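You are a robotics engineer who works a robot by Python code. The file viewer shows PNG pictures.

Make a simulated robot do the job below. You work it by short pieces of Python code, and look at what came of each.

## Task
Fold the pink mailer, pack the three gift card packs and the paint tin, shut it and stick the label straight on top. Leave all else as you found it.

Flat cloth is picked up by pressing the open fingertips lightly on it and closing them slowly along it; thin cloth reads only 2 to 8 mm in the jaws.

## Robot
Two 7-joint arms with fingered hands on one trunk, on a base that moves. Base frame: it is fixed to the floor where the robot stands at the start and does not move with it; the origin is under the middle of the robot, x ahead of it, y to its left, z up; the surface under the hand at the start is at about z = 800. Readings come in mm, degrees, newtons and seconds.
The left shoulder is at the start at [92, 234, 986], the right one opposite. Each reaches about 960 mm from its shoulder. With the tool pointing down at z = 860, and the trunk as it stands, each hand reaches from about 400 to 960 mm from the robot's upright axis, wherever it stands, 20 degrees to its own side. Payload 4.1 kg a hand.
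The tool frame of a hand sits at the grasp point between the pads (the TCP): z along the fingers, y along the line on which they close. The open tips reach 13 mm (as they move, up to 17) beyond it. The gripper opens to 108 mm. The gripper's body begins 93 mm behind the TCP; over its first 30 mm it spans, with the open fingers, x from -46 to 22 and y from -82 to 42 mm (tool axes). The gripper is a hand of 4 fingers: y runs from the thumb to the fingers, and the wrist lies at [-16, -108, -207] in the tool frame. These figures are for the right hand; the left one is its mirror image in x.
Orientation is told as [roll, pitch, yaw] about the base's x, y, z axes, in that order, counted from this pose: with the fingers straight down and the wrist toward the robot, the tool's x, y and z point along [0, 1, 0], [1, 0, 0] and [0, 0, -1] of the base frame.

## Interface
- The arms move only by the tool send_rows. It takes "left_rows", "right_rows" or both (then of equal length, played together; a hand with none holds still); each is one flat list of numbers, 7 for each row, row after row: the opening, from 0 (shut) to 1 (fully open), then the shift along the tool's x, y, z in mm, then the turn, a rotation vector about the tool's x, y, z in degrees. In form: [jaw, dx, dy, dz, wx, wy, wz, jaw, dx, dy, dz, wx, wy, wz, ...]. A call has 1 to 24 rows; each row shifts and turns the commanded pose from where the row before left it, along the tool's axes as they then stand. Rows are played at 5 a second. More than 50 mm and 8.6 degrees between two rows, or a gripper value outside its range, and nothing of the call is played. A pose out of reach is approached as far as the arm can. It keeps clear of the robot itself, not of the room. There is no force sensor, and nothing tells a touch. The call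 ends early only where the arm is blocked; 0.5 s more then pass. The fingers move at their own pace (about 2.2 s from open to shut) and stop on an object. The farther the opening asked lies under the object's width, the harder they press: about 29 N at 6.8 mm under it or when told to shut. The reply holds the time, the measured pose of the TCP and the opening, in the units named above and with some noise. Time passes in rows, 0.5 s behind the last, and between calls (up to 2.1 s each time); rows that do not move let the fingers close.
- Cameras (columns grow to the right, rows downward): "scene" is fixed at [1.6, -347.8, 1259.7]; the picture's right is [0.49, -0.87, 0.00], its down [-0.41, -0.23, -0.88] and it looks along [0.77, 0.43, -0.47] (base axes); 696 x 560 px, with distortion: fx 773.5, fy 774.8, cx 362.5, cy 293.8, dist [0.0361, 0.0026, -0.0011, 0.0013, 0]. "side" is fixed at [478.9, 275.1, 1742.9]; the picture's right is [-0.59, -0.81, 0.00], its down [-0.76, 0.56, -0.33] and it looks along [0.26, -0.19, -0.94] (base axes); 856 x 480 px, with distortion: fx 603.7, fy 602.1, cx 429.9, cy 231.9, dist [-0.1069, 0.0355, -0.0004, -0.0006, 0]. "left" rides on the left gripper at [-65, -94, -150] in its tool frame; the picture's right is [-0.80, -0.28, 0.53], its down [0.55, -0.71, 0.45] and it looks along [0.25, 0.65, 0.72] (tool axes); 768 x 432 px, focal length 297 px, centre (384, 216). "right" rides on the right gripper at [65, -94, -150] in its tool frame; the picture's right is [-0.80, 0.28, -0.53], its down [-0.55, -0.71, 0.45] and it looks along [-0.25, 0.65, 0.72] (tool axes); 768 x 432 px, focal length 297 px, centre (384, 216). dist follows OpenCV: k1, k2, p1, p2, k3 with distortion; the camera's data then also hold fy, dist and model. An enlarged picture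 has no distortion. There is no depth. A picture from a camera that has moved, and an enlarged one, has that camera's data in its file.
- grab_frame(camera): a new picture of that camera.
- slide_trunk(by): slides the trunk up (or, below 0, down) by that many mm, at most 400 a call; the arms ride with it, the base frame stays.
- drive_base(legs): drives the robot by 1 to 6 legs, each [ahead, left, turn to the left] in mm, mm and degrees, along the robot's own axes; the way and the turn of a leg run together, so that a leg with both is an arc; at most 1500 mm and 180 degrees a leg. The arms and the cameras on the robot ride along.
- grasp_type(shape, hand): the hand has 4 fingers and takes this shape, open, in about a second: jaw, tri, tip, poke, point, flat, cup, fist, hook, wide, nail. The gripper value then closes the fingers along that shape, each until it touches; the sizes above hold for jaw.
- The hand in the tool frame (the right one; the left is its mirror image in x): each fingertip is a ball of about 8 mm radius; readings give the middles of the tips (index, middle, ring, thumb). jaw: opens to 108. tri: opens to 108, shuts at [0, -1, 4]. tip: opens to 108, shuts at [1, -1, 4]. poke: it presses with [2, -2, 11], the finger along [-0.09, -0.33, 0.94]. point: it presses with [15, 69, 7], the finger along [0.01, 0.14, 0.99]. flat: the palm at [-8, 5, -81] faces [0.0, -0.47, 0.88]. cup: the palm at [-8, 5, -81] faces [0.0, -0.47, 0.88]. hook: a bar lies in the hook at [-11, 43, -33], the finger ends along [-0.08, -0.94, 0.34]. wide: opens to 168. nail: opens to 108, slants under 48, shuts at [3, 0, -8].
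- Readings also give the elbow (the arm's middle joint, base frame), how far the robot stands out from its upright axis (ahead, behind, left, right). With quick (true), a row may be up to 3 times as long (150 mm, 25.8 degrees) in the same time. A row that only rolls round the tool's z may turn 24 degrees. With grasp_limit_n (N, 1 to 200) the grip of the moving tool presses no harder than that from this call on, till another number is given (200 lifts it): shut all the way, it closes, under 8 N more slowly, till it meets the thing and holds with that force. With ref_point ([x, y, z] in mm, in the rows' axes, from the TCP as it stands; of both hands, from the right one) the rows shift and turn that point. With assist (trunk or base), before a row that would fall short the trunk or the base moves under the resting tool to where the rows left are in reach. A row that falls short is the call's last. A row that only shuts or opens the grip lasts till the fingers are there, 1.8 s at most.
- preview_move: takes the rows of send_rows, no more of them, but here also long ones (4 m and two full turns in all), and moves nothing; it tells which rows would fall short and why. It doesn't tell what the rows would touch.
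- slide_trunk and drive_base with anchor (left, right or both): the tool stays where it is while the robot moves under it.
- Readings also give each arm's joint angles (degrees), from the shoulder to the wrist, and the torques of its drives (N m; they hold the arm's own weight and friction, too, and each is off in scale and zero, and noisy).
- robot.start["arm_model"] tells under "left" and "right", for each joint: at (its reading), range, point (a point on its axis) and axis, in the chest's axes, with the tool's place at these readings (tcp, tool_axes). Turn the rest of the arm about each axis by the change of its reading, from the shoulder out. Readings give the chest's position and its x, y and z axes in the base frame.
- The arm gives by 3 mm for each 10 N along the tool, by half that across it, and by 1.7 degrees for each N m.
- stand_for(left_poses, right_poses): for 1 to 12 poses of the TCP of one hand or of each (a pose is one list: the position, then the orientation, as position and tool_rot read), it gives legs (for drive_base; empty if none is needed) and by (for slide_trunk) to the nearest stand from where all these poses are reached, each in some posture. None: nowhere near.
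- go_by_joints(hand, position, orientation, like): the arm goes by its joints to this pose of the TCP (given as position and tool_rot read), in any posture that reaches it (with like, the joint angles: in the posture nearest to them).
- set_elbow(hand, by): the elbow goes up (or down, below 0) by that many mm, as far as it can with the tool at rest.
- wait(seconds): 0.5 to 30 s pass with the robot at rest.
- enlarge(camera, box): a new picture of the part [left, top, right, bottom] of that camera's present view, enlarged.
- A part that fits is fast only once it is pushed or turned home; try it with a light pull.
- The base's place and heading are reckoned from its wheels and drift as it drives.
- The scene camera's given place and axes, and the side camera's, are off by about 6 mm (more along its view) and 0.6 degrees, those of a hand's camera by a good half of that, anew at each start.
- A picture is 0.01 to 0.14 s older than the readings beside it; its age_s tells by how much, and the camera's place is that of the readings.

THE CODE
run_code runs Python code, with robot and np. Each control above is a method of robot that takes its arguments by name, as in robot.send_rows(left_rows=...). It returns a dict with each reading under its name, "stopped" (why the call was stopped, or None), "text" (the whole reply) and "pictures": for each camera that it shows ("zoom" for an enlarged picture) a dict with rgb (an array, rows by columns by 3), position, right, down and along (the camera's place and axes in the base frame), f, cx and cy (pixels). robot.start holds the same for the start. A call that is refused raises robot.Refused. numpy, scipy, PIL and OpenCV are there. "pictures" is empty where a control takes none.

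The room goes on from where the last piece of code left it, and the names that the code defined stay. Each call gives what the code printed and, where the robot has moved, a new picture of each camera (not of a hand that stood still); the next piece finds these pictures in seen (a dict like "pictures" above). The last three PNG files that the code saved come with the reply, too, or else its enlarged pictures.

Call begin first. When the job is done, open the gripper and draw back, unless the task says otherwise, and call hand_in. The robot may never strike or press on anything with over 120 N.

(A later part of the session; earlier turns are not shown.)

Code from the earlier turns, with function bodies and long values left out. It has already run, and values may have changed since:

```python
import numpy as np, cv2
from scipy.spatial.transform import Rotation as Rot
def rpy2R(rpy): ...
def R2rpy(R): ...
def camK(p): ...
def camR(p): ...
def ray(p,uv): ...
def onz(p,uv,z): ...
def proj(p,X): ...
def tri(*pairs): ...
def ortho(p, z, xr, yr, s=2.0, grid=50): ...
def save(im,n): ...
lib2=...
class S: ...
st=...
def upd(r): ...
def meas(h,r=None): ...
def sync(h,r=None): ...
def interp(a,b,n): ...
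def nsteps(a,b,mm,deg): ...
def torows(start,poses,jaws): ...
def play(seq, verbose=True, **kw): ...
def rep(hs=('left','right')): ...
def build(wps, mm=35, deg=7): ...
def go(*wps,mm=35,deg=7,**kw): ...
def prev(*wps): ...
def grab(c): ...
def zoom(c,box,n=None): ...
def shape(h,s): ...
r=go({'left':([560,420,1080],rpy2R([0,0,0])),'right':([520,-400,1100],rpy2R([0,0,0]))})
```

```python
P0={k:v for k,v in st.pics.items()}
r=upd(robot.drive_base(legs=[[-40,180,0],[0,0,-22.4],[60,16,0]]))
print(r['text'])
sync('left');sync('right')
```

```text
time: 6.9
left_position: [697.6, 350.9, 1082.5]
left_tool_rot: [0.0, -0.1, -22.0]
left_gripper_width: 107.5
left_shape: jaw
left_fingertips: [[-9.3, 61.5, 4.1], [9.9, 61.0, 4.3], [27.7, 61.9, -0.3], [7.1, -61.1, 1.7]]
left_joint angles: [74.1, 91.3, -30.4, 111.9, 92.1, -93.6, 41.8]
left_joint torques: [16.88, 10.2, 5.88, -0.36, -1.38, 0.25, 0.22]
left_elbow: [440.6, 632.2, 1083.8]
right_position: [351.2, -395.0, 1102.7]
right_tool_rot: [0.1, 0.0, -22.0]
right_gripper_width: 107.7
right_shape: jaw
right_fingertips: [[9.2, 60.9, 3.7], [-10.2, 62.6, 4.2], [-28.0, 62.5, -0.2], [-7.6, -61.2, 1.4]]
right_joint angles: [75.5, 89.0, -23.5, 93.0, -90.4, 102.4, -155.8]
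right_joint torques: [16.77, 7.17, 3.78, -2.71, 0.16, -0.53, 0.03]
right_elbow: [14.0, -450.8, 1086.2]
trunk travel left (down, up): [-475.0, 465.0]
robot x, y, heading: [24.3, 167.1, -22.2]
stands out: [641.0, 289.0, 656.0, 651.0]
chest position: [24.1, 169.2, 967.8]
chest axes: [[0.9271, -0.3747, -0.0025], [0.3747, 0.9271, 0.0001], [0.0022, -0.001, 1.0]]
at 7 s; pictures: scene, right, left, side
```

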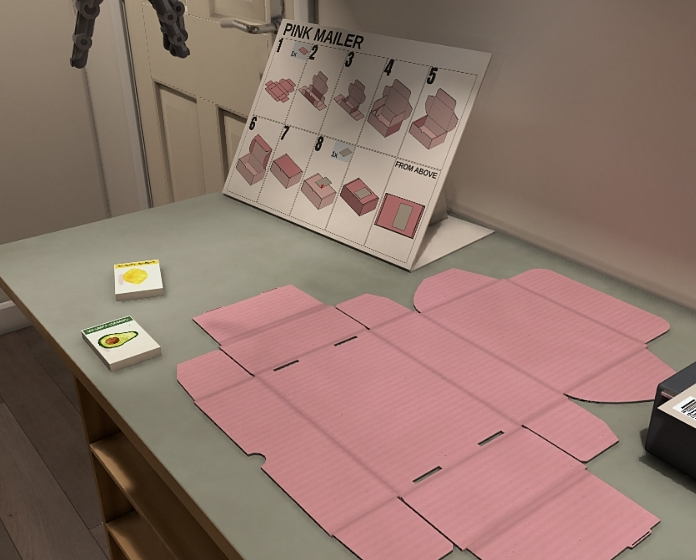

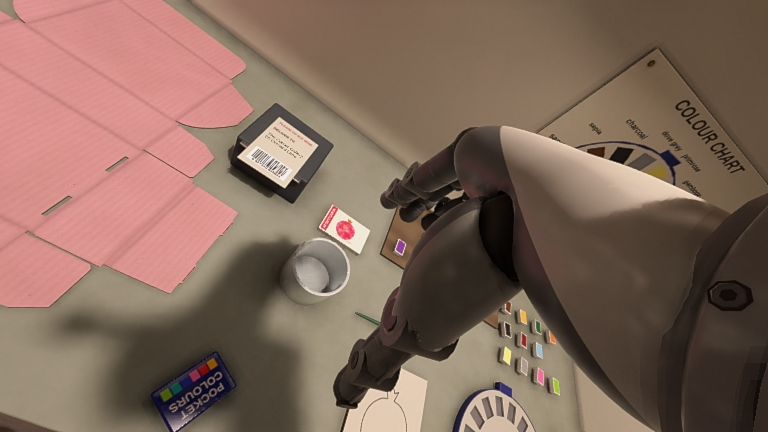

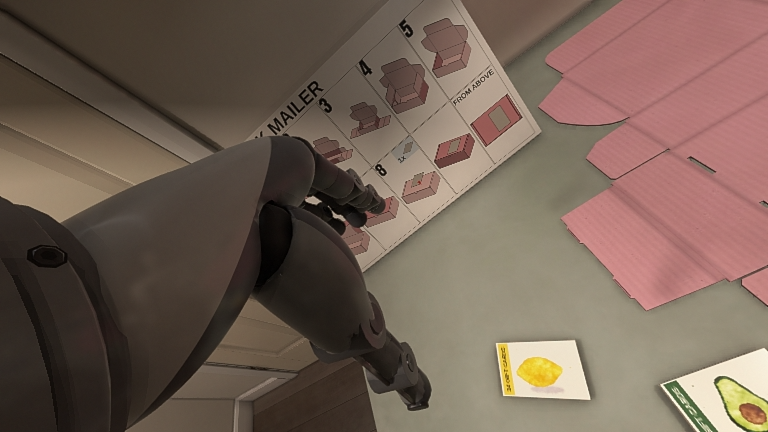

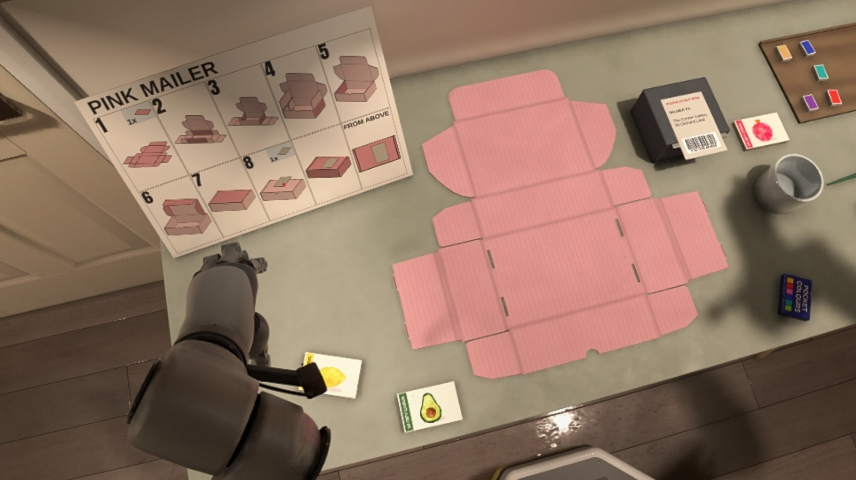

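```python
lib3 = r'''
if not hasattr(st,'Wp'):
    st.Wp=np.array([24.3,167.1,0]); st.Wa=-22.2; st.cal={}
def WR(): return Rot.from_euler('z',st.Wa,degrees=True).as_matrix()
def b2w(p): return WR().T@(np.array(p,float)-st.Wp)
def w2b(p): return WR()@np.array(p,float)+st.Wp
def wpic(p,cam,cal=True):
    q=dict(p); q['cam']=cam; q['raw']=p
    M=camR(p)@WR(); pos=b2w(p['position'])
    if cal and cam in st.cal:
        c=st.cal[cam]; pos=pos+M.T@c[:3]; M=Rot.from_rotvec(np.radians(c[3:6])).as_matrix()@M
    q['position']=pos;q['right'],q['down'],q['along']=M
    return q
def upd(r):
    if 'left_position' in r: st.last=r
    for k,v in (r.get('pictures') or {}).items(): st.pics[k]=wpic(v,k)
    return r
def meas(h,r=None):
    r=r or st.last
    return b2w(r[h+'_position']), WR().T@rpy2R(r[h+'_tool_rot'])
def rep(hs=('left','right')):
    for h in hs:
        p,R=meas(h);c,C=st.cmd[h]
        print(h,'t=%.1f'%st.last['time'],'pos',p,'rpy',R2rpy(R),'err',p-c,'%.1fdeg'%np.degrees(Rot.from_matrix(C.T@R).magnitude()),'w',st.last[h+'_gripper_width'],'q',np.round(st.last[h+'_joint angles']).astype(int))
def grab(c): 
    p=wpic(robot.grab_frame(camera=c)['pictures'][c],c); st.pics[c]=p; return p
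def zoom(c,box,n=None):
    z=robot.enlarge(camera=c,box=[int(b) for b in box])['pictures']['zoom']
    p=wpic(z,c)
    if n: save(p['rgb'],n)
    return p
'''
open('lib3.py','w').write(lib3); exec(lib3)
r=upd(robot.wait(seconds=0.5)); sync('left');sync('right'); rep()
views=[]
for c in ('side','scene'): views.append(grab(c))
zs=zoom('side',[380,55,740,390]); views.append(zs)
print({k:v for k,v in zs['raw'].items() if k!='rgb'})
for pos,rpy in [([480,-260,1080],[0,0,0]),([520,-150,1000],[0,0,0]),([600,-200,980],[0,15,25]),([480,-100,1050],[0,25,0]),([560,-280,960],[-15,10,45]),([450,-350,1080],[0,0,10])]:
    go({'right':(pos,rpy2R(rpy))}); robot.wait(seconds=0.5); views.append(grab('right'))
for pos,rpy in [([480,260,1080],[0,0,0]),([520,150,1000],[0,0,0]),([600,200,980],[0,15,-25]),([480,100,1050],[0,25,0]),([560,280,960],[15,10,-45]),([450,350,1080],[0,0,-10])]:
    go({'left':(pos,rpy2R(rpy))}); robot.wait(seconds=0.5); views.append(grab('left'))
def sheet(ims,nc,w):
    ims=[cv2.resize(i,(w,int(w*i.shape[0]/i.shape[1])),interpolation=cv2.INTER_AREA) for i in ims]
    h=max(i.shape[0] for i in ims); ims=[np.pad(i,((0,h-i.shape[0]),(0,0),(0,0))) for i in ims]
    while len(ims)%nc: ims.append(ims[0]*0)
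    return np.vstack([np.hstack(ims[k:k+nc]) for k in range(0,len(ims),nc)])
save(sheet([v['rgb'] for v in views[3:]],3,400),'a.png')
save(ortho(zs,803,(380,1020),(-300,300),1.6),'b.png')
```

```text
left t=7.4 pos [ 554.1  424.4 1081.3] rpy [0.  0.  0.2] err [0. 0. 0.] 0.0deg w 107.5 q [ 74  91 -30 112  92 -94  42]
right t=7.4 pos [ 514.5 -396.  1103. ] rpy [0.1 0.1 0.2] err [0. 0. 0.] 0.0deg w 107.7 q [  76   89  -24   93  -90  102 -156]
{'position': array([ 478.9,  275.1, 1742.9]), 'right': array([-0.6, -0.8,  0. ]), 'down': array([-0.8,  0.6, -0.3]), 'along': array([ 0.3, -0.2, -0.9]), 'f': 830.9, 'cx': 241.1, 'cy': 252.9, 'age_s': 0.098}
right t=9.0 pos [ 480.6 -261.8 1078.2] rpy [0.  0.1 0.2] err [ 0.6 -1.8 -1.8] 0.2deg w 107.7 q [  92   82  -38  109  -88  103 -131]
right t=11.5 pos [ 523.9 -149.3  998.5] rpy [0.  0.1 0.2] err [ 3.9  0.7 -1.5] 0.2deg w 107.7 q [  92   65  -46  113  -99  101 -115]
right t=13.6 pos [ 602.5 -199.2  980.2] rpy [-0.4 14.8 25.1] err [2.5 0.8 0.2] 0.5deg w 107.7 q [  86   62  -48   86  -90   96 -161]
right t=15.6 pos [ 482. -100. 1047.] rpy [-0.4 25.  -0. ] err [ 2.  0. -3.] 0.4deg w 107.7 q [ 110   59  -67   94  -72  103 -118]
STOPPED/short: None | ['right hand out of reach, approached as far as the arm can: row 7 (row 7: joint 7 at its end (1 is at the shoulder); short by 14.0 mm and 4.0 degrees)', "right joints allow a turn about the tool's z of: [360.0, 0.0]"]
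Traceback (most recent call last):
  File "code9", line 41, in <module>
    go({'right':(pos,rpy2R(rpy))}); robot.wait(seconds=0.5); views.append(grab('right'))
    ~~^^^^^^^^^^^^^^^^^^^^^^^^^^^^
RuntimeError: move stopped
at 18 s; pictures: scene, right, side, 024_zoom.png
```

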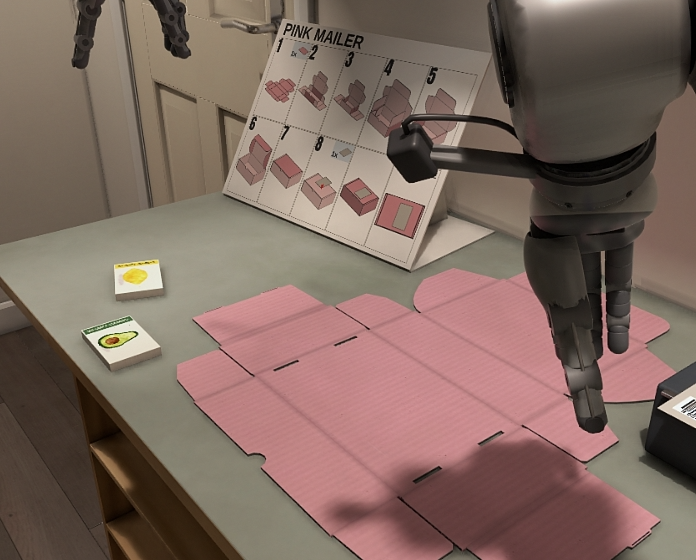

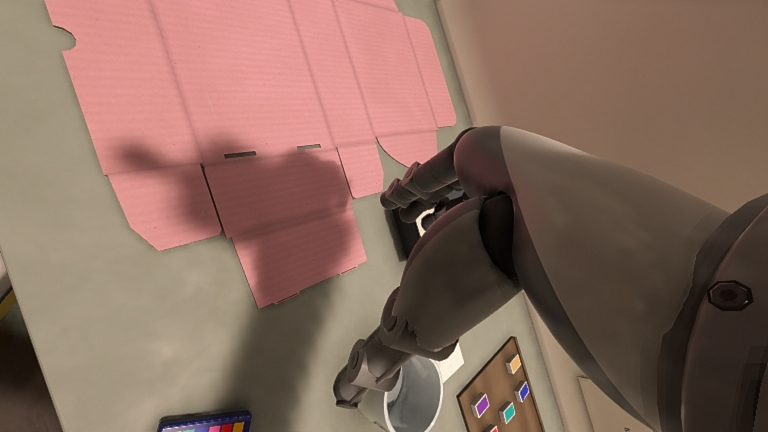

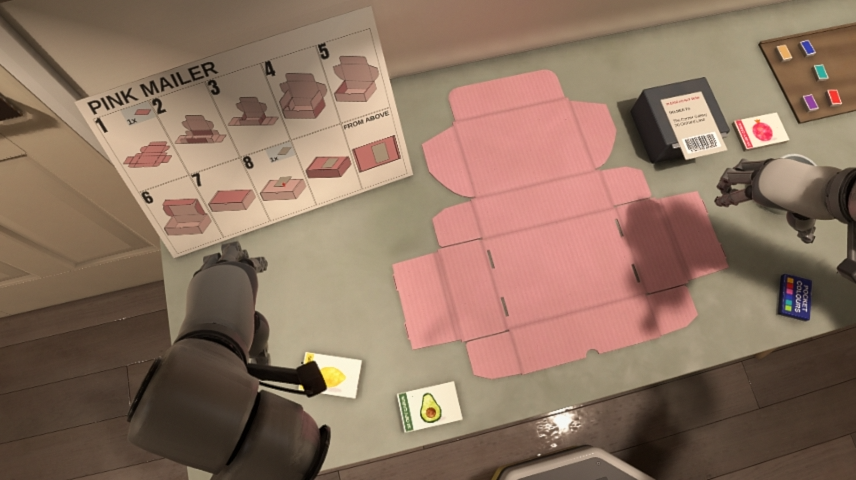

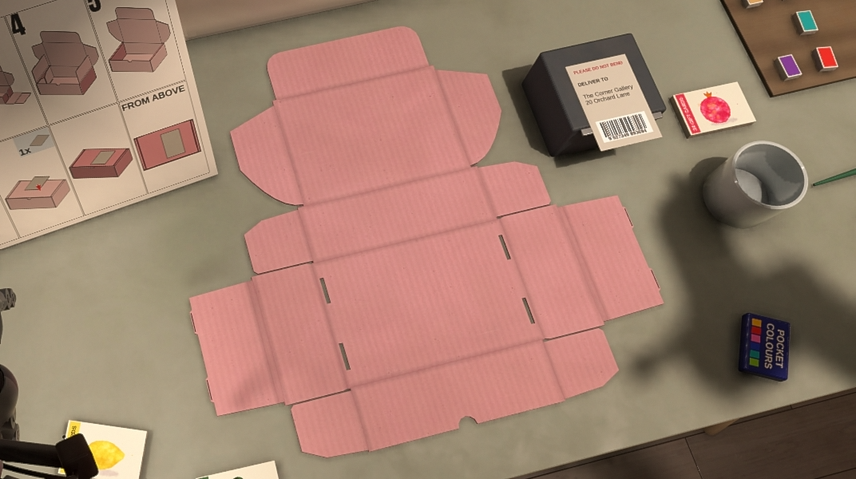

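```python
lib4 = r'''
AM=robot.start['arm_model']
def chest(r=None):
    r=r or st.last
    C=np.array(r['chest axes'],float).T; U,_,V=np.linalg.svd(C); C=U@V
    return b2w(r['chest position']), WR().T@C
def fk(h,q,ch=None,full=False):
    m=AM[h]; R=np.eye(3); t=np.zeros(3); pts=[];axs=[]
    for i in range(7):
        a=np.array(m['axis'][i]);a=a/np.linalg.norm(a);p=np.array(m['point'][i])
        pts.append(R@p+t);axs.append(R@a)
        Q=Rot.from_rotvec(a*np.radians(q[i]-m['at'][i])).as_matrix()
        t=t+R@(p-Q@p);R=R@Q
    T=np.array(m['tool_axes']).T; U,_,V=np.linalg.svd(T);T=U@V
    cp,C=ch or chest()
    P=cp+C@(R@np.array(m['tcp'])+t);RR=C@R@T
    if full: return P,RR,[cp+C@p for p in pts],[C@a for a in axs]
    return P,RR
def ik(h,p,R,q0,ch=None,it=60,margin=4):
    q=np.array(q0,float);rg=np.array(AM[h]['range']);ch=ch or chest()
    for k in range(it):
        P,RR,pts,axs=fk(h,q,ch,True)
        e=np.r_[(np.array(p)-P)/300,Rot.from_matrix(R@RR.T).as_rotvec()]
        if np.linalg.norm(e)<1e-4: break
        J=np.array([np.r_[np.cross(a,P-o)/300,a] for o,a in zip(pts,axs)]).T
        for _ in range(3):
            dq=np.degrees(J.T@np.linalg.solve(J@J.T+1e-3*np.eye(6),e))
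            lim=((q+dq>rg[:,1]-margin)&(dq>0)&(q>=rg[:,1]-margin-1e-6))|((q+dq<rg[:,0]+margin)&(dq<0)&(q<=rg[:,0]+margin+1e-6))
            if not lim.any(): break
            J[:,lim]=0
        dq*=min(1,20/max(1e-9,np.abs(dq).max()))
        q=np.clip(q+dq,rg[:,0]+margin,rg[:,1]-margin)
    return q,np.linalg.norm(e[:3])*300,np.degrees(np.linalg.norm(e[3:]))
def qnow(h): return np.array(st.last[h+'_joint angles'],float)
def gbj(h,p,R,like=None):
    kw={} if like is None else {'like':[float(x) for x in like]}
    r=upd(robot.go_by_joints(hand=h,position=[float(x) for x in w2b(p)],orientation=[float(x) for x in R2rpy(WR()@R)],**kw))
    if r['stopped']: print('STOPPED',r['stopped']); sync(h)
    else: st.cmd[h]=(np.array(p,float),R)
    rep([h]); return r
def avg(n=4):
    rs=[upd(robot.wait(seconds=0.5)) for i in range(n)]
    out={}
    for h in ('left','right'):
        ms=[meas(h,r) for r in rs]
        out[h]=(np.mean([m[0] for m in ms],0),Rot.from_matrix([m[1] for m in ms]).mean().as_matrix(),np.std([m[0] for m in ms],0),np.mean([r[h+'_joint torques'] for r in rs],0))
    return out
'''
open('lib4.py','w').write(lib4); exec(lib4)
for h in ('left','right'):
    P,R=fk(h,qnow(h)); print(h,P,meas(h)[0],R2rpy(R),R2rpy(meas(h)[1]))
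go({'right':([500,-380,1150],rpy2R([0,0,0]))})
for q0 in ([74,91,-30,112,92,-94,42],[74,91,-30,112,92,-94,-42],[74,91,-30,112,-92,94,-42]):
    print(ik('right',[500,-380,1150],rpy2R([0,0,0]),q0))
o=avg(6)
for h in o: print(h,o[h][0]-st.cmd[h][0],o[h][2],o[h][3])
```

```text
left [ 549.5  426.5 1083.1] [ 554.2  425.6 1080.8] [-0.1 -0.3  0.2] [0.  0.  0.2]
right [ 541.5 -246.8  980. ] [ 547.  -247.5  977.9] [-11.8  11.5  36. ] [-11.7  11.8  36.1]
right t=20.5 pos [ 499.6 -380.  1148.5] rpy [0.2 0.2 0.2] err [-0.4  0.  -1.5] 0.3deg w 107.7 q [  95   91  -41   90  -85  103 -155]
(array([  85.2,   89.2,  -27.7,  112.9,   98. , -105.7,   48. ]), np.float64(0.0004620016511134164), np.float64(0.00011265446419218321))
(array([  86.1,   89.7,  -29.2,  113. ,   98.4, -104.9,   47.9]), np.float64(0.0009514929070831353), np.float64(0.00026244853915622155))
(array([  87.5,   87. ,  -29.9,   89.3,  -90.1,  107.5, -154.9]), np.float64(0.0018681539088639698), np.float64(0.0005873453835336537))
left [ 1.  -0.6  0.2] [0. 0. 0.] [16.6 10.5  6.3 -0.  -1.3  0.1  0.3]
right [-0.6 -0.1 -1.4] [0. 0. 0.] [16.7  2.   3.9 -3.1  0.2 -0.5  0.1]
at 24 s; pictures: scene, right, side
```

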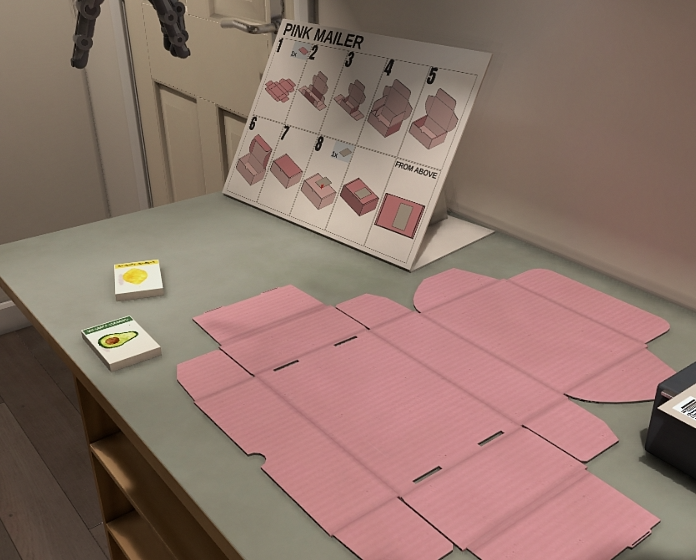

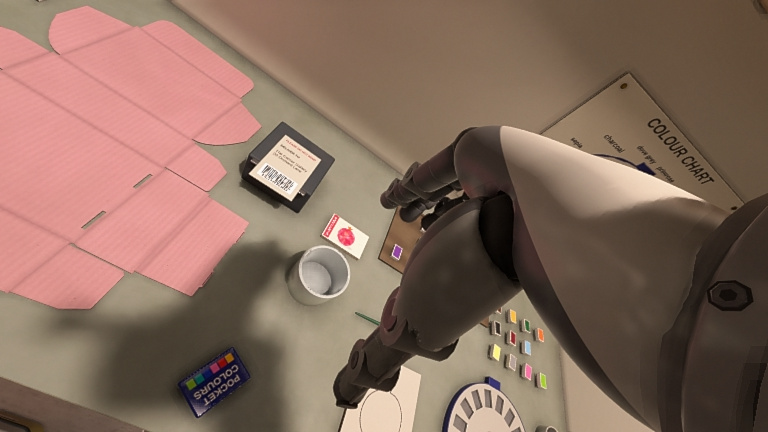

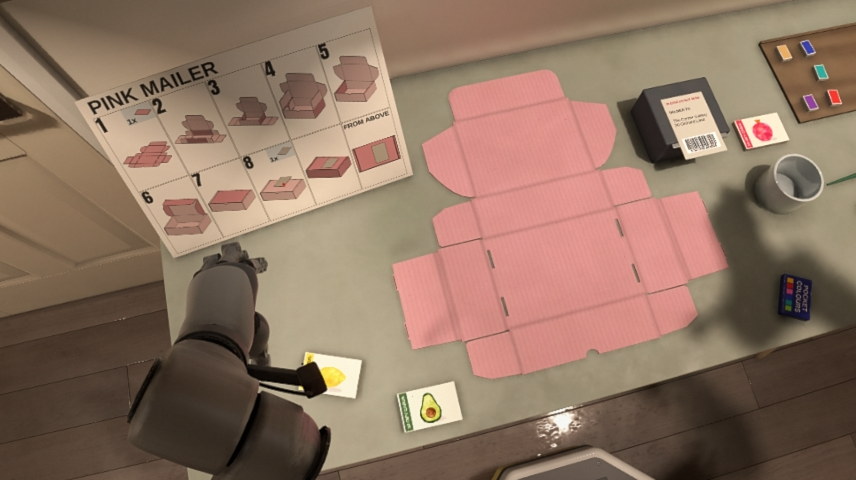

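```python
r=gbj('right',[500,-380,1150],rpy2R([0,0,0]),like=[85,89,-28,113,98,-106,48])
for pos,rpy in [([560,-280,960],[-15,10,45]),([560,-120,940],[0,10,30]),([450,-350,1080],[0,0,10])]:
    go({'right':(pos,rpy2R(rpy))}); robot.wait(seconds=0.5); views.append(grab('right'))
for pos,rpy in [([480,260,1080],[0,0,0]),([520,150,1000],[0,0,0]),([600,200,980],[0,15,-25]),([480,100,1050],[0,25,0]),([560,280,960],[15,10,-45]),([560,120,940],[0,10,-30]),([450,350,1080],[0,0,-10])]:
    go({'left':(pos,rpy2R(rpy))}); robot.wait(seconds=0.5); views.append(grab('left'))
def sheet(ims,nc,w):
    ims=[cv2.resize(i,(w,int(w*i.shape[0]/i.shape[1])),interpolation=cv2.INTER_AREA) for i in ims]
    h=max(i.shape[0] for i in ims); ims=[np.pad(i,((0,h-i.shape[0]),(0,0),(0,0))) for i in ims]
    while len(ims)%nc: ims.append(ims[0]*0)
    return np.vstack([np.hstack(ims[k:k+nc]) for k in range(0,len(ims),nc)])
save(sheet([v['rgb'] for v in views[3:]],4,320),'a.png')
save(ortho(zs,803,(380,1020),(-300,300),1.6),'b.png')
```

```text
right t=29.0 pos [ 500.1 -379.4 1150.8] rpy [0.  0.2 0. ] err [0.1 0.6 0.8] 0.2deg w 107.8 q [  92   92  -36  113  100 -102   48]
right t=31.5 pos [ 559.4 -280.2  958.8] rpy [-14.7  10.3  44.9] err [-0.6 -0.2 -1.2] 0.4deg w 107.8 q [ 74  80 -41 126  92 -85  15]
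right t=33.6 pos [ 561.2 -118.6  937.6] rpy [-0.3 10.2 30. ] err [ 1.2  1.4 -2.4] 0.4deg w 107.8 q [ 82  60 -48 124  87 -90  52]
right t=36.4 pos [ 449.9 -350.  1082.1] rpy [ 0.1  0.1 10. ] err [-0.1  0.   2.1] 0.1deg w 107.8 q [ 77 104 -28 129 109 -87  45]
left t=38.6 pos [ 480.6  260.7 1077.5] rpy [0.1 0.  0.2] err [ 0.6  0.7 -2.5] 0.2deg w 107.5 q [  90   83  -35  132   98 -102   72]
left t=41.1 pos [520.6 150.7 998.7] rpy [0.  0.1 0.2] err [ 0.6  0.7 -1.3] 0.2deg w 107.5 q [  92   66  -50  136   84 -100   88]
left t=43.0 pos [602.  199.9 980.7] rpy [  0.   15.  -25.4] err [ 2.  -0.1  0.7] 0.4deg w 107.5 q [ 87  64 -50 110  94 -94  41]
left t=44.9 pos [ 480.3   99.6 1051.3] rpy [ 0.5 24.9  0.2] err [ 0.3 -0.4  1.3] 0.5deg w 107.8 q [ 110   59  -59  115  115 -103   85]
left t=47.4 pos [560.  280.1 960. ] rpy [ 15.    9.7 -45.2] err [-0.   0.1 -0. ] 0.4deg w 107.8 q [ 83  82 -53 126  93 -79  15]
left t=49.4 pos [559.8 117.6 941.4] rpy [  0.1   9.8 -30.2] err [-0.2 -2.4  1.4] 0.3deg w 107.8 q [ 90  63 -58 123  90 -83  52]
left t=52.8 pos [ 449.9  350.  1080.9] rpy [  0.1  -0.1 -10.1] err [-0.1  0.   0.9] 0.2deg w 107.8 q [ 90 104 -42 130 109 -84  45]
at 53 s; pictures: scene, right, left, side, a.png, b.png
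```

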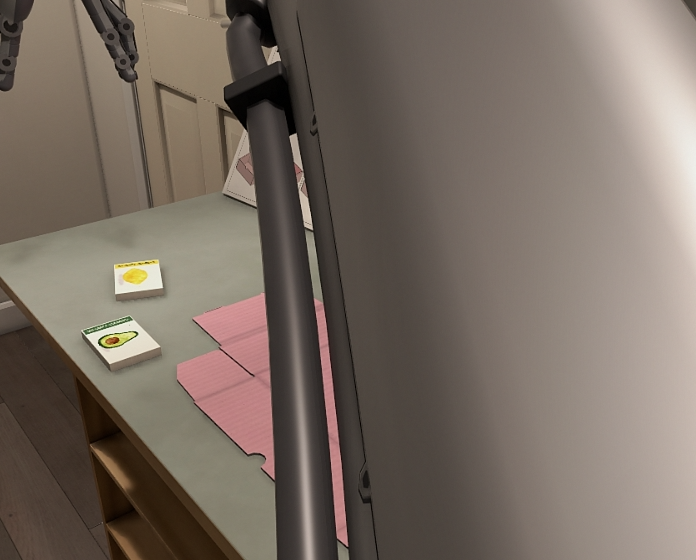

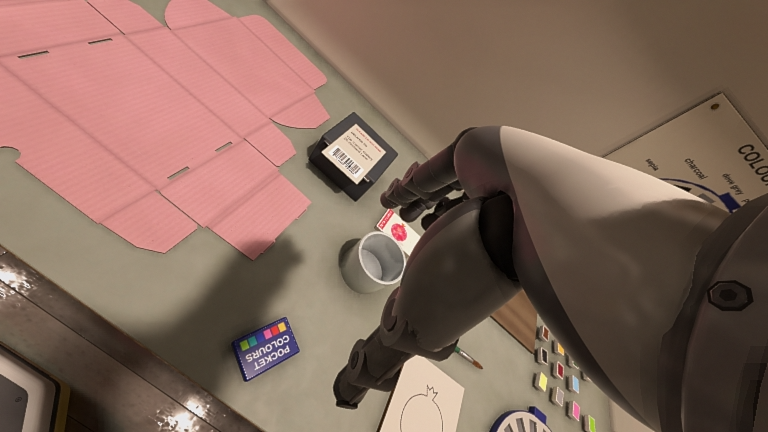

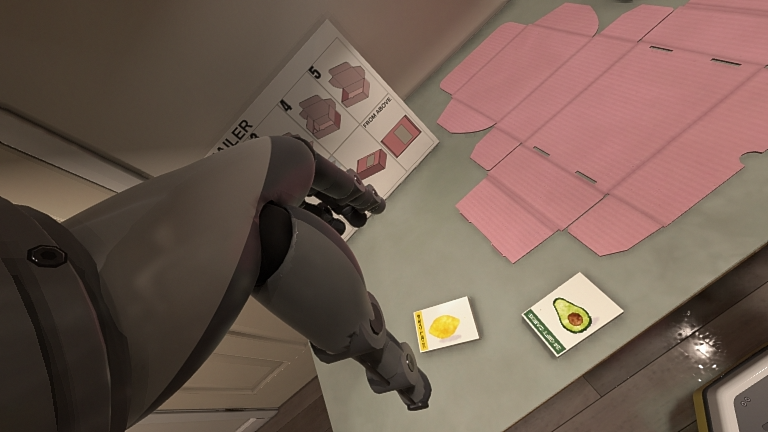

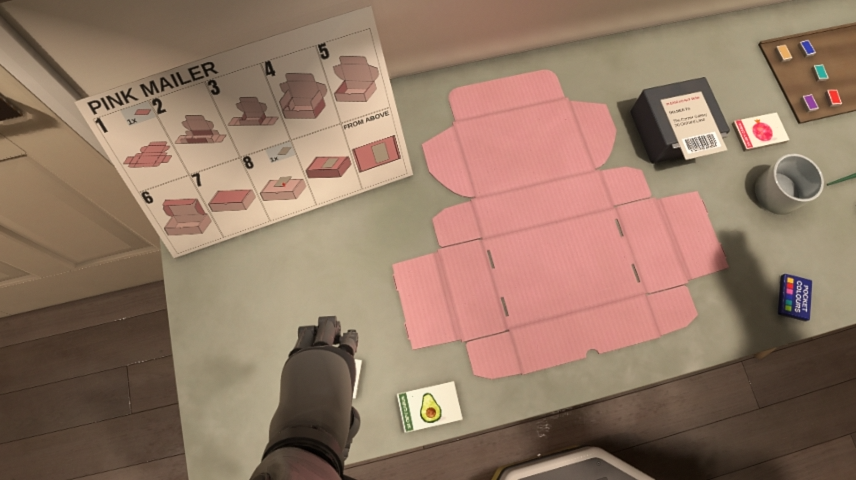

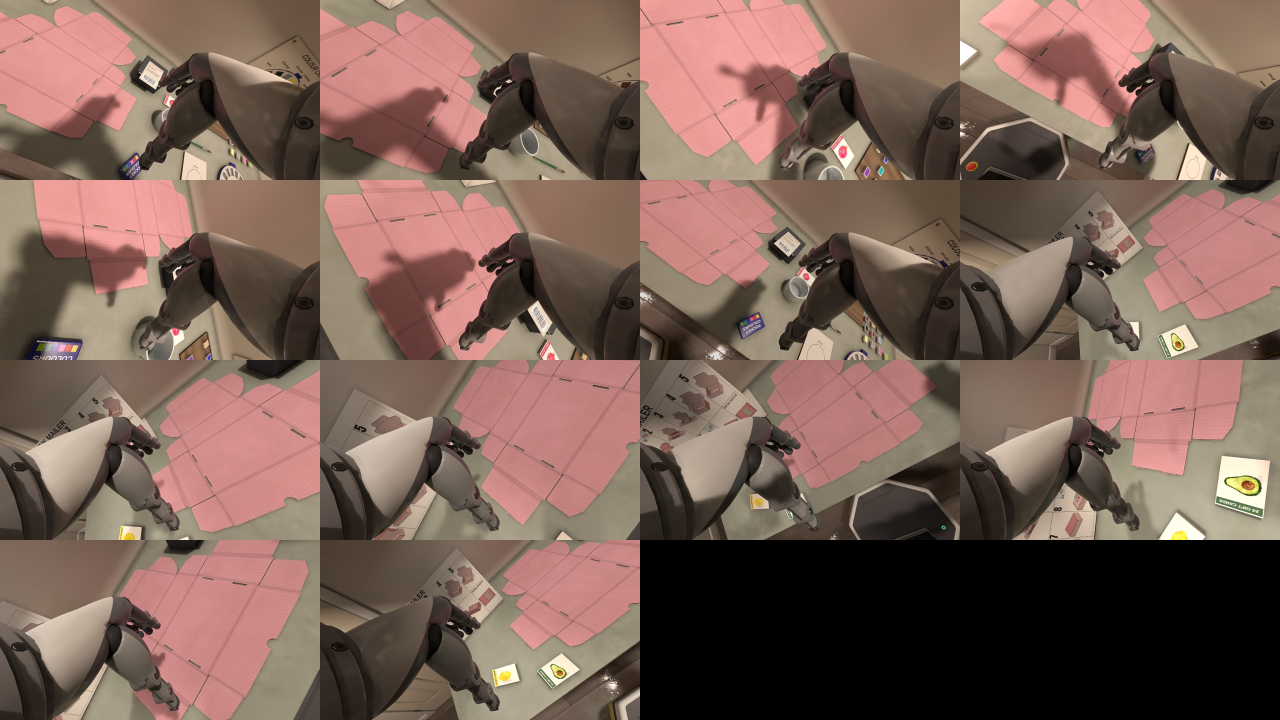

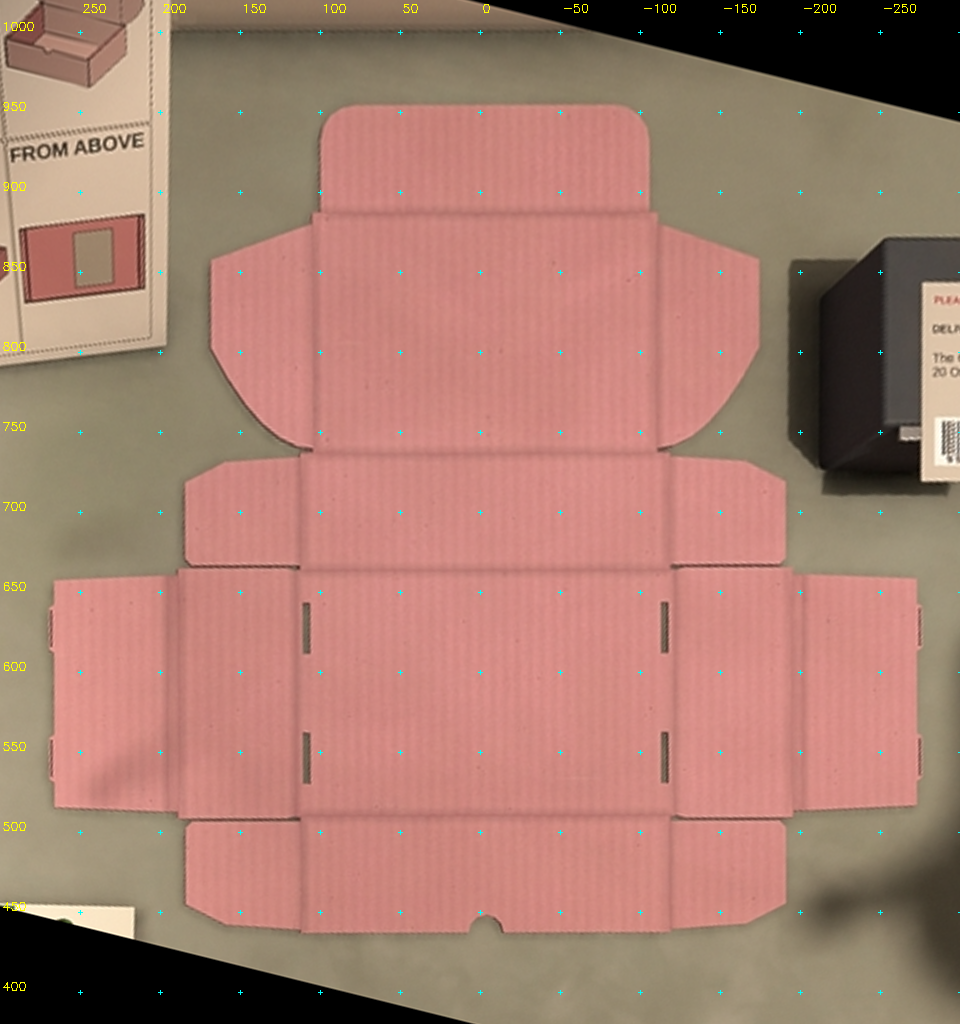

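```python
from scipy.optimize import least_squares
from scipy.ndimage import map_coordinates, gaussian_filter
# edges: (u0,v0,u1,v1, outward normal) for left half ; mirrored
E=[(-149.1,20,-149.1,108,(-1,0)),(367.8,5,367.8,80,(1,0)),(308,103,345,103,(0,1)),(224,172,266,172,(0,1)),
   (88,188,126,188,(0,1)),(-126,188,-88,188,(0,1)),(-22,269.4,22,269.4,(0,1)),(74,205,71.5,264,(1,0)),(-74,205,-71.5,264,(-1,0)),
   (291,116,273,166,(0.94,0.34)),(-146.5,122,-144,160,(-1,0))]
def red(p):
    a=p['rgb'].astype(float); return gaussian_filter((a[...,0]-a[...,1]),0.6), gaussian_filter((a[...,0]-a[...,1])/(a[...,0]+8),0.6)
RED=[red(v) for v in views]
cams=['side','scene','left','right']
def unpack(x):
    cal={c:x[6*i:6*i+6] for i,c in enumerate(cams)}; box=x[24:28]; eo=x[28:28+2*len(E)].reshape(-1,2); pv=x[28+2*len(E):].reshape(-1,6); return cal,box,eo,pv
def campic(v,c):
    M=camR(v['raw'])@WR(); pos=b2w(v['raw']['position'])+M.T@c[:3]; M=Rot.from_rotvec(np.radians(c[3:6])).as_matrix()@M
    q=dict(v);q['position']=pos;q['right'],q['down'],q['along']=M;return q
NS=8
def pts(box,eo):
    P=[];N=[];T=[]
    c,s=np.cos(np.radians(box[2])),np.sin(np.radians(box[2]));Rz=np.array([[c,-s],[s,c]])
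    for (u0,v0,u1,v1,n),o in zip(E,eo):
        for sg in (1,-1):
            t=np.linspace(0,1,NS)[:,None]
            q=(np.array([u0,v0])+np.array(n)*o[0])*(1-t)+(np.array([u1,v1])+np.array(n)*o[1])*t
            P.append((q*[1,sg])@Rz.T+box[:2]);N.append(np.tile(Rz@(np.array(n)*[1,sg]),(NS,1)));T.append(np.tile(Rz@(np.array([u1-u0,v1-v0])*[1,sg]/np.hypot(u1-u0,v1-v0)),(NS,1)))
    P=np.vstack(P);N=np.vstack(N);T=np.vstack(T);z=np.zeros((len(P),1))
    return np.c_[P,z+box[3]],np.c_[N,z],np.c_[T,z]
x=np.r_[np.zeros(24),586.6,-3.75,0,803,np.zeros(2*len(E)),np.zeros(6*len(views))]
for rad in (16,10,5,3):
    cal,box,eo,pv=unpack(x);P,N,T=pts(box,eo);obs=[]
    for k,(v,(rd,rn)) in enumerate(zip(views,RED)):
        q=campic(v,cal[v['cam']]+pv[k]);H,W=rd.shape
        ok=((P-q['position'])@q['along'])>50
        a=proj(q,P);tt=proj(q,P+T)-a;nn=proj(q,P+N)-a
        n=np.c_[tt[:,1],-tt[:,0]];n/=np.linalg.norm(n,axis=1)[:,None];n*=np.sign((n*nn).sum(1))[:,None]
        ids=[];tg=[]
        s=np.arange(-rad-3,rad+3.01,0.25)
        for i in np.where(ok)[0]:
            L=a[i]+s[:,None]*n[i]
            if L.min()<2 or L[:,0].max()>W-3 or L[:,1].max()>H-3: continue
            f=map_coordinates(rd,[L[:,1],L[:,0]],order=1);fn=map_coordinates(rn,[L[:,1],L[:,0]],order=1)
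            g=-np.gradient(f);j=np.argmax(g[10:-10])+10
            if f[j-10]<35 or f[j+10]>18 or fn[j-10]<0.25: continue
            px=v['rgb'][int(L[min(j+20,len(s)-1),1]),int(L[min(j+20,len(s)-1),0])].astype(int)
            if px[1]<60 or px[0]-px[1]>14: continue
            mid=(f[j-10]+f[j+10])/2; w=f[j-10:j+11]; jj=np.argmax(w<mid); ss=s[j-10+jj-1]+0.25*(w[jj-1]-mid)/(w[jj-1]-w[jj])
            ids.append(i);tg.append(a[i]+ss*n[i])
        obs.append((np.array(ids,int),np.array(tg).reshape(-1,2),n[ids]))
    def res(x,sep=False):
        cal,box,eo,pv=unpack(x);P,N,T=pts(box,eo);out=[]
        for k,(v,(ids,tg,n)) in enumerate(zip(views,obs)):
            q=campic(v,cal[v['cam']]+pv[k])
            out.append(((proj(q,P[ids])+0.0-tg)*n).sum(1)/0.5 if len(ids) else np.zeros(0))
        if sep: return out
        for c in cams: out.append(cal[c]/(np.array([8,8,10,.7,.7,.7]) if c in('side','scene') else np.array([3,3,3,.4,.4,.4])))
        for k,v in enumerate(views): out.append(pv[k]/(np.array([.02,.02,.02,.03,.03,.03]) if v['cam'] in('side','scene') else np.array([.8,.8,.8,.15,.15,.15])))
        out.append(eo.ravel()/4)
        return np.concatenate(out)
    x=least_squares(res,x,loss='soft_l1',f_scale=2,max_nfev=8).x
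    cal,box,eo,pv=unpack(x)
    print(rad,box,[(len(o),round(float(np.median(np.abs(o))*.5),2)) for o in res(x,True) if len(o)])
np.set_printoptions(precision=2)
print(cal);print(eo.T);print(pv)
np.set_printoptions(precision=1)
```

```text
16 [586.7  -3.5  -0.1 803. ] [(176, 0.15), (135, 0.84), (176, 0.2), (117, 0.42), (103, 0.48), (68, 0.48), (64, 0.74), (74, 0.6), (87, 0.85), (102, 0.32), (128, 0.19), (121, 0.4), (87, 0.47), (98, 0.32), (92, 0.23), (100, 0.4), (104, 0.12)]
10 [586.8  -1.9  -0.  803. ] [(176, 0.05), (134, 0.06), (176, 0.04), (120, 0.05), (112, 0.07), (69, 0.03), (56, 0.04), (74, 0.06), (92, 0.16), (100, 0.05), (130, 0.05), (125, 0.04), (93, 0.04), (106, 0.06), (92, 0.05), (102, 0.03), (108, 0.04)]
5 [587.6  -2.2   0.  802.7] [(176, 0.05), (138, 0.05), (176, 0.04), (122, 0.04), (112, 0.06), (72, 0.04), (59, 0.04), (78, 0.05), (97, 0.09), (107, 0.05), (130, 0.05), (125, 0.04), (96, 0.04), (108, 0.05), (93, 0.04), (106, 0.03), (110, 0.03)]
3 [587.6  -2.2   0.  802.7] [(176, 0.05), (139, 0.05), (176, 0.04), (123, 0.04), (112, 0.05), (75, 0.04), (57, 0.04), (78, 0.05), (95, 0.09), (107, 0.05), (131, 0.04), (125, 0.04), (96, 0.04), (110, 0.05), (94, 0.05), (106, 0.03), (110, 0.04)]
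{'side': array([-1.89, -3.92,  1.9 ,  0.18, -0.07, -0.1 ]), 'scene': array([ 4.23,  0.37, -5.26, -0.1 ,  0.15,  0.  ]), 'left': array([-1.11, -1.01, -0.02,  0.07, -0.27,  0.17]), 'right': array([ 2.73,  1.9 ,  3.99,  0.6 , -0.21, -0.01])}
[[-0.06 -0.75 -0.29 -0.88 -0.5  -0.39  0.01  0.16 -0.88 -0.37  0.16]
 [-0.03 -0.83 -0.43 -0.95 -0.56 -0.42 -0.06  0.34 -0.9  -0.29 -0.  ]]
[[ 0.    0.    0.    0.   -0.01 -0.  ]
 [ 0.    0.   -0.   -0.    0.    0.  ]
 [-0.   -0.   -0.   -0.    0.01  0.  ]
 [-0.58 -0.04 -0.31  0.06  0.13 -0.07]
 [ 1.11  0.04 -0.3   0.02 -0.02 -0.06]
 [-0.16 -0.23 -0.08 -0.03  0.1   0.04]
 [ 0.1   0.03  0.08 -0.04 -0.11  0.08]
 [ 0.09  0.03  0.56  0.11 -0.02  0.02]
 [-0.58  0.39  0.73 -0.05 -0.01  0.02]
 [ 0.33 -0.09 -0.37  0.01 -0.08 -0.04]
 [ 0.39  0.    0.8  -0.04 -0.04  0.01]
 [-0.41  0.09 -0.13  0.02 -0.07 -0.1 ]
 [ 0.19  0.3  -0.33 -0.   -0.01  0.05]
 [-0.11 -0.16 -0.23 -0.03 -0.03 -0.01]
 [-0.11 -0.03 -0.39  0.06  0.05  0.03]
 [ 0.42 -0.22  0.3   0.01 -0.07  0.03]
 [-0.45 -0.04  0.03 -0.01  0.16  0.01]]
at 53 s; pictures: none, as the robot has not moved
```

```python
st.cal={c:cal[c].copy() for c in cams}
import pickle; pickle.dump(st.cal,open('cal.pkl','wb'))
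za=zoom('side',[380,210,600,390]); zb=zoom('side',[410,60,630,240])
oa=ortho(za,802.7,(425,745),(-20,285),3.0,grid=20); save(oa,'a.png')
full=grab('side')
save(ortho(full,800,(300,1050),(-650,700),0.95),'b.png')
zs=zoom('side',[380,55,740,390])
o=ortho(zs,802.7,(587.6-200,587.6+400),(-2.2-300,-2.2+300),4,grid=0).astype(float)[...,0]
from scipy.signal import find_peaks
def prof(a,coord):
    a=gaussian_filter(a,2); d=gaussian_filter(a,20)-a; pk,_=find_peaks(d,height=2.5); print([(round(coord[i],1),round(d[i])) for i in pk])
us=400-np.arange(o.shape[0])/4; vs=300-np.arange(o.shape[1])/4
prof(o[:,(np.abs(vs)<90)&(np.abs(vs)>25)].mean(1),us)
for a,b in((-15,15),(90,130),(-130,-90),(200,270)): prof(o[(us>a)&(us<b)].mean(0),vs)
```

```text
[(np.float64(368.8), 20), (np.float64(299.5), 13), (np.float64(149.8), 12), (np.float64(77.0), 14), (np.float64(-76.0), 13), (np.float64(-150.5), 27)]
[(np.float64(270.5), 36), (np.float64(222.0), 3), (np.float64(198.5), 10), (np.float64(190.8), 9), (np.float64(172.8), 3), (np.float64(165.5), 3), (np.float64(142.0), 3), (np.float64(118.0), 14), (np.float64(79.8), 3), (np.float64(56.2), 3), (np.float64(48.8), 3), (np.float64(33.5), 3), (np.float64(10.8), 3), (np.float64(2.8), 3), (np.float64(-5.0), 3), (np.float64(-12.8), 3), (np.float64(-20.5), 3), (np.float64(-28.0), 3), (np.float64(-35.2), 3), (np.float64(-51.0), 3), (np.float64(-58.2), 3), (np.float64(-81.5), 3), (np.float64(-104.0), 3), (np.float64(-118.5), 14), (np.float64(-164.0), 3), (np.float64(-171.8), 3), (np.float64(-191.8), 8), (np.float64(-198.8), 10), (np.float64(-214.5), 3), (np.float64(-271.2), 25)]
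[(np.float64(188.5), 40), (np.float64(169.2), 3), (np.float64(146.2), 3), (np.float64(115.2), 13), (np.float64(95.0), 3), (np.float64(57.0), 3), (np.float64(-4.2), 3), (np.float64(-35.0), 3), (np.float64(-42.5), 3), (np.float64(-115.0), 11), (np.float64(-141.0), 3), (np.float64(-156.2), 3), (np.float64(-189.2), 24), (np.float64(-212.0), 3), (np.float64(-287.2), 3)]
[(np.float64(188.5), 40), (np.float64(160.0), 3), (np.float64(145.0), 3), (np.float64(114.2), 14), (np.float64(97.2), 3), (np.float64(51.5), 3), (np.float64(28.5), 3), (np.float64(20.5), 3), (np.float64(-33.2), 3), (np.float64(-56.0), 3), (np.float64(-71.0), 3), (np.float64(-94.5), 3), (np.float64(-115.5), 14), (np.float64(-153.5), 3), (np.float64(-189.2), 22), (np.float64(-256.0), 4), (np.float64(-257.8), 4)]
[(np.float64(291.5), 5), (np.float64(287.2), 6), (np.float64(284.5), 15), (np.float64(255.5), 5), (np.float64(231.8), 4), (np.float64(215.5), 12), (np.float64(212.8), 9), (np.float64(208.2), 12), (np.float64(196.8), 24), (np.float64(172.2), 33), (np.float64(143.0), 3), (np.float64(106.2), 13), (np.float64(81.2), 3), (np.float64(-10.5), 3), (np.float64(-18.2), 3), (np.float64(-72.2), 3), (np.float64(-107.8), 12), (np.float64(-139.8), 3), (np.float64(-172.8), 20), (np.float64(-191.2), 19), (np.float64(-210.2), 6), (np.float64(-246.8), 12), (np.float64(-271.2), 43), (np.float64(-285.2), 5), (np.float64(-289.8), 3)]
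at 53 s; pictures: a.png, b.png
```

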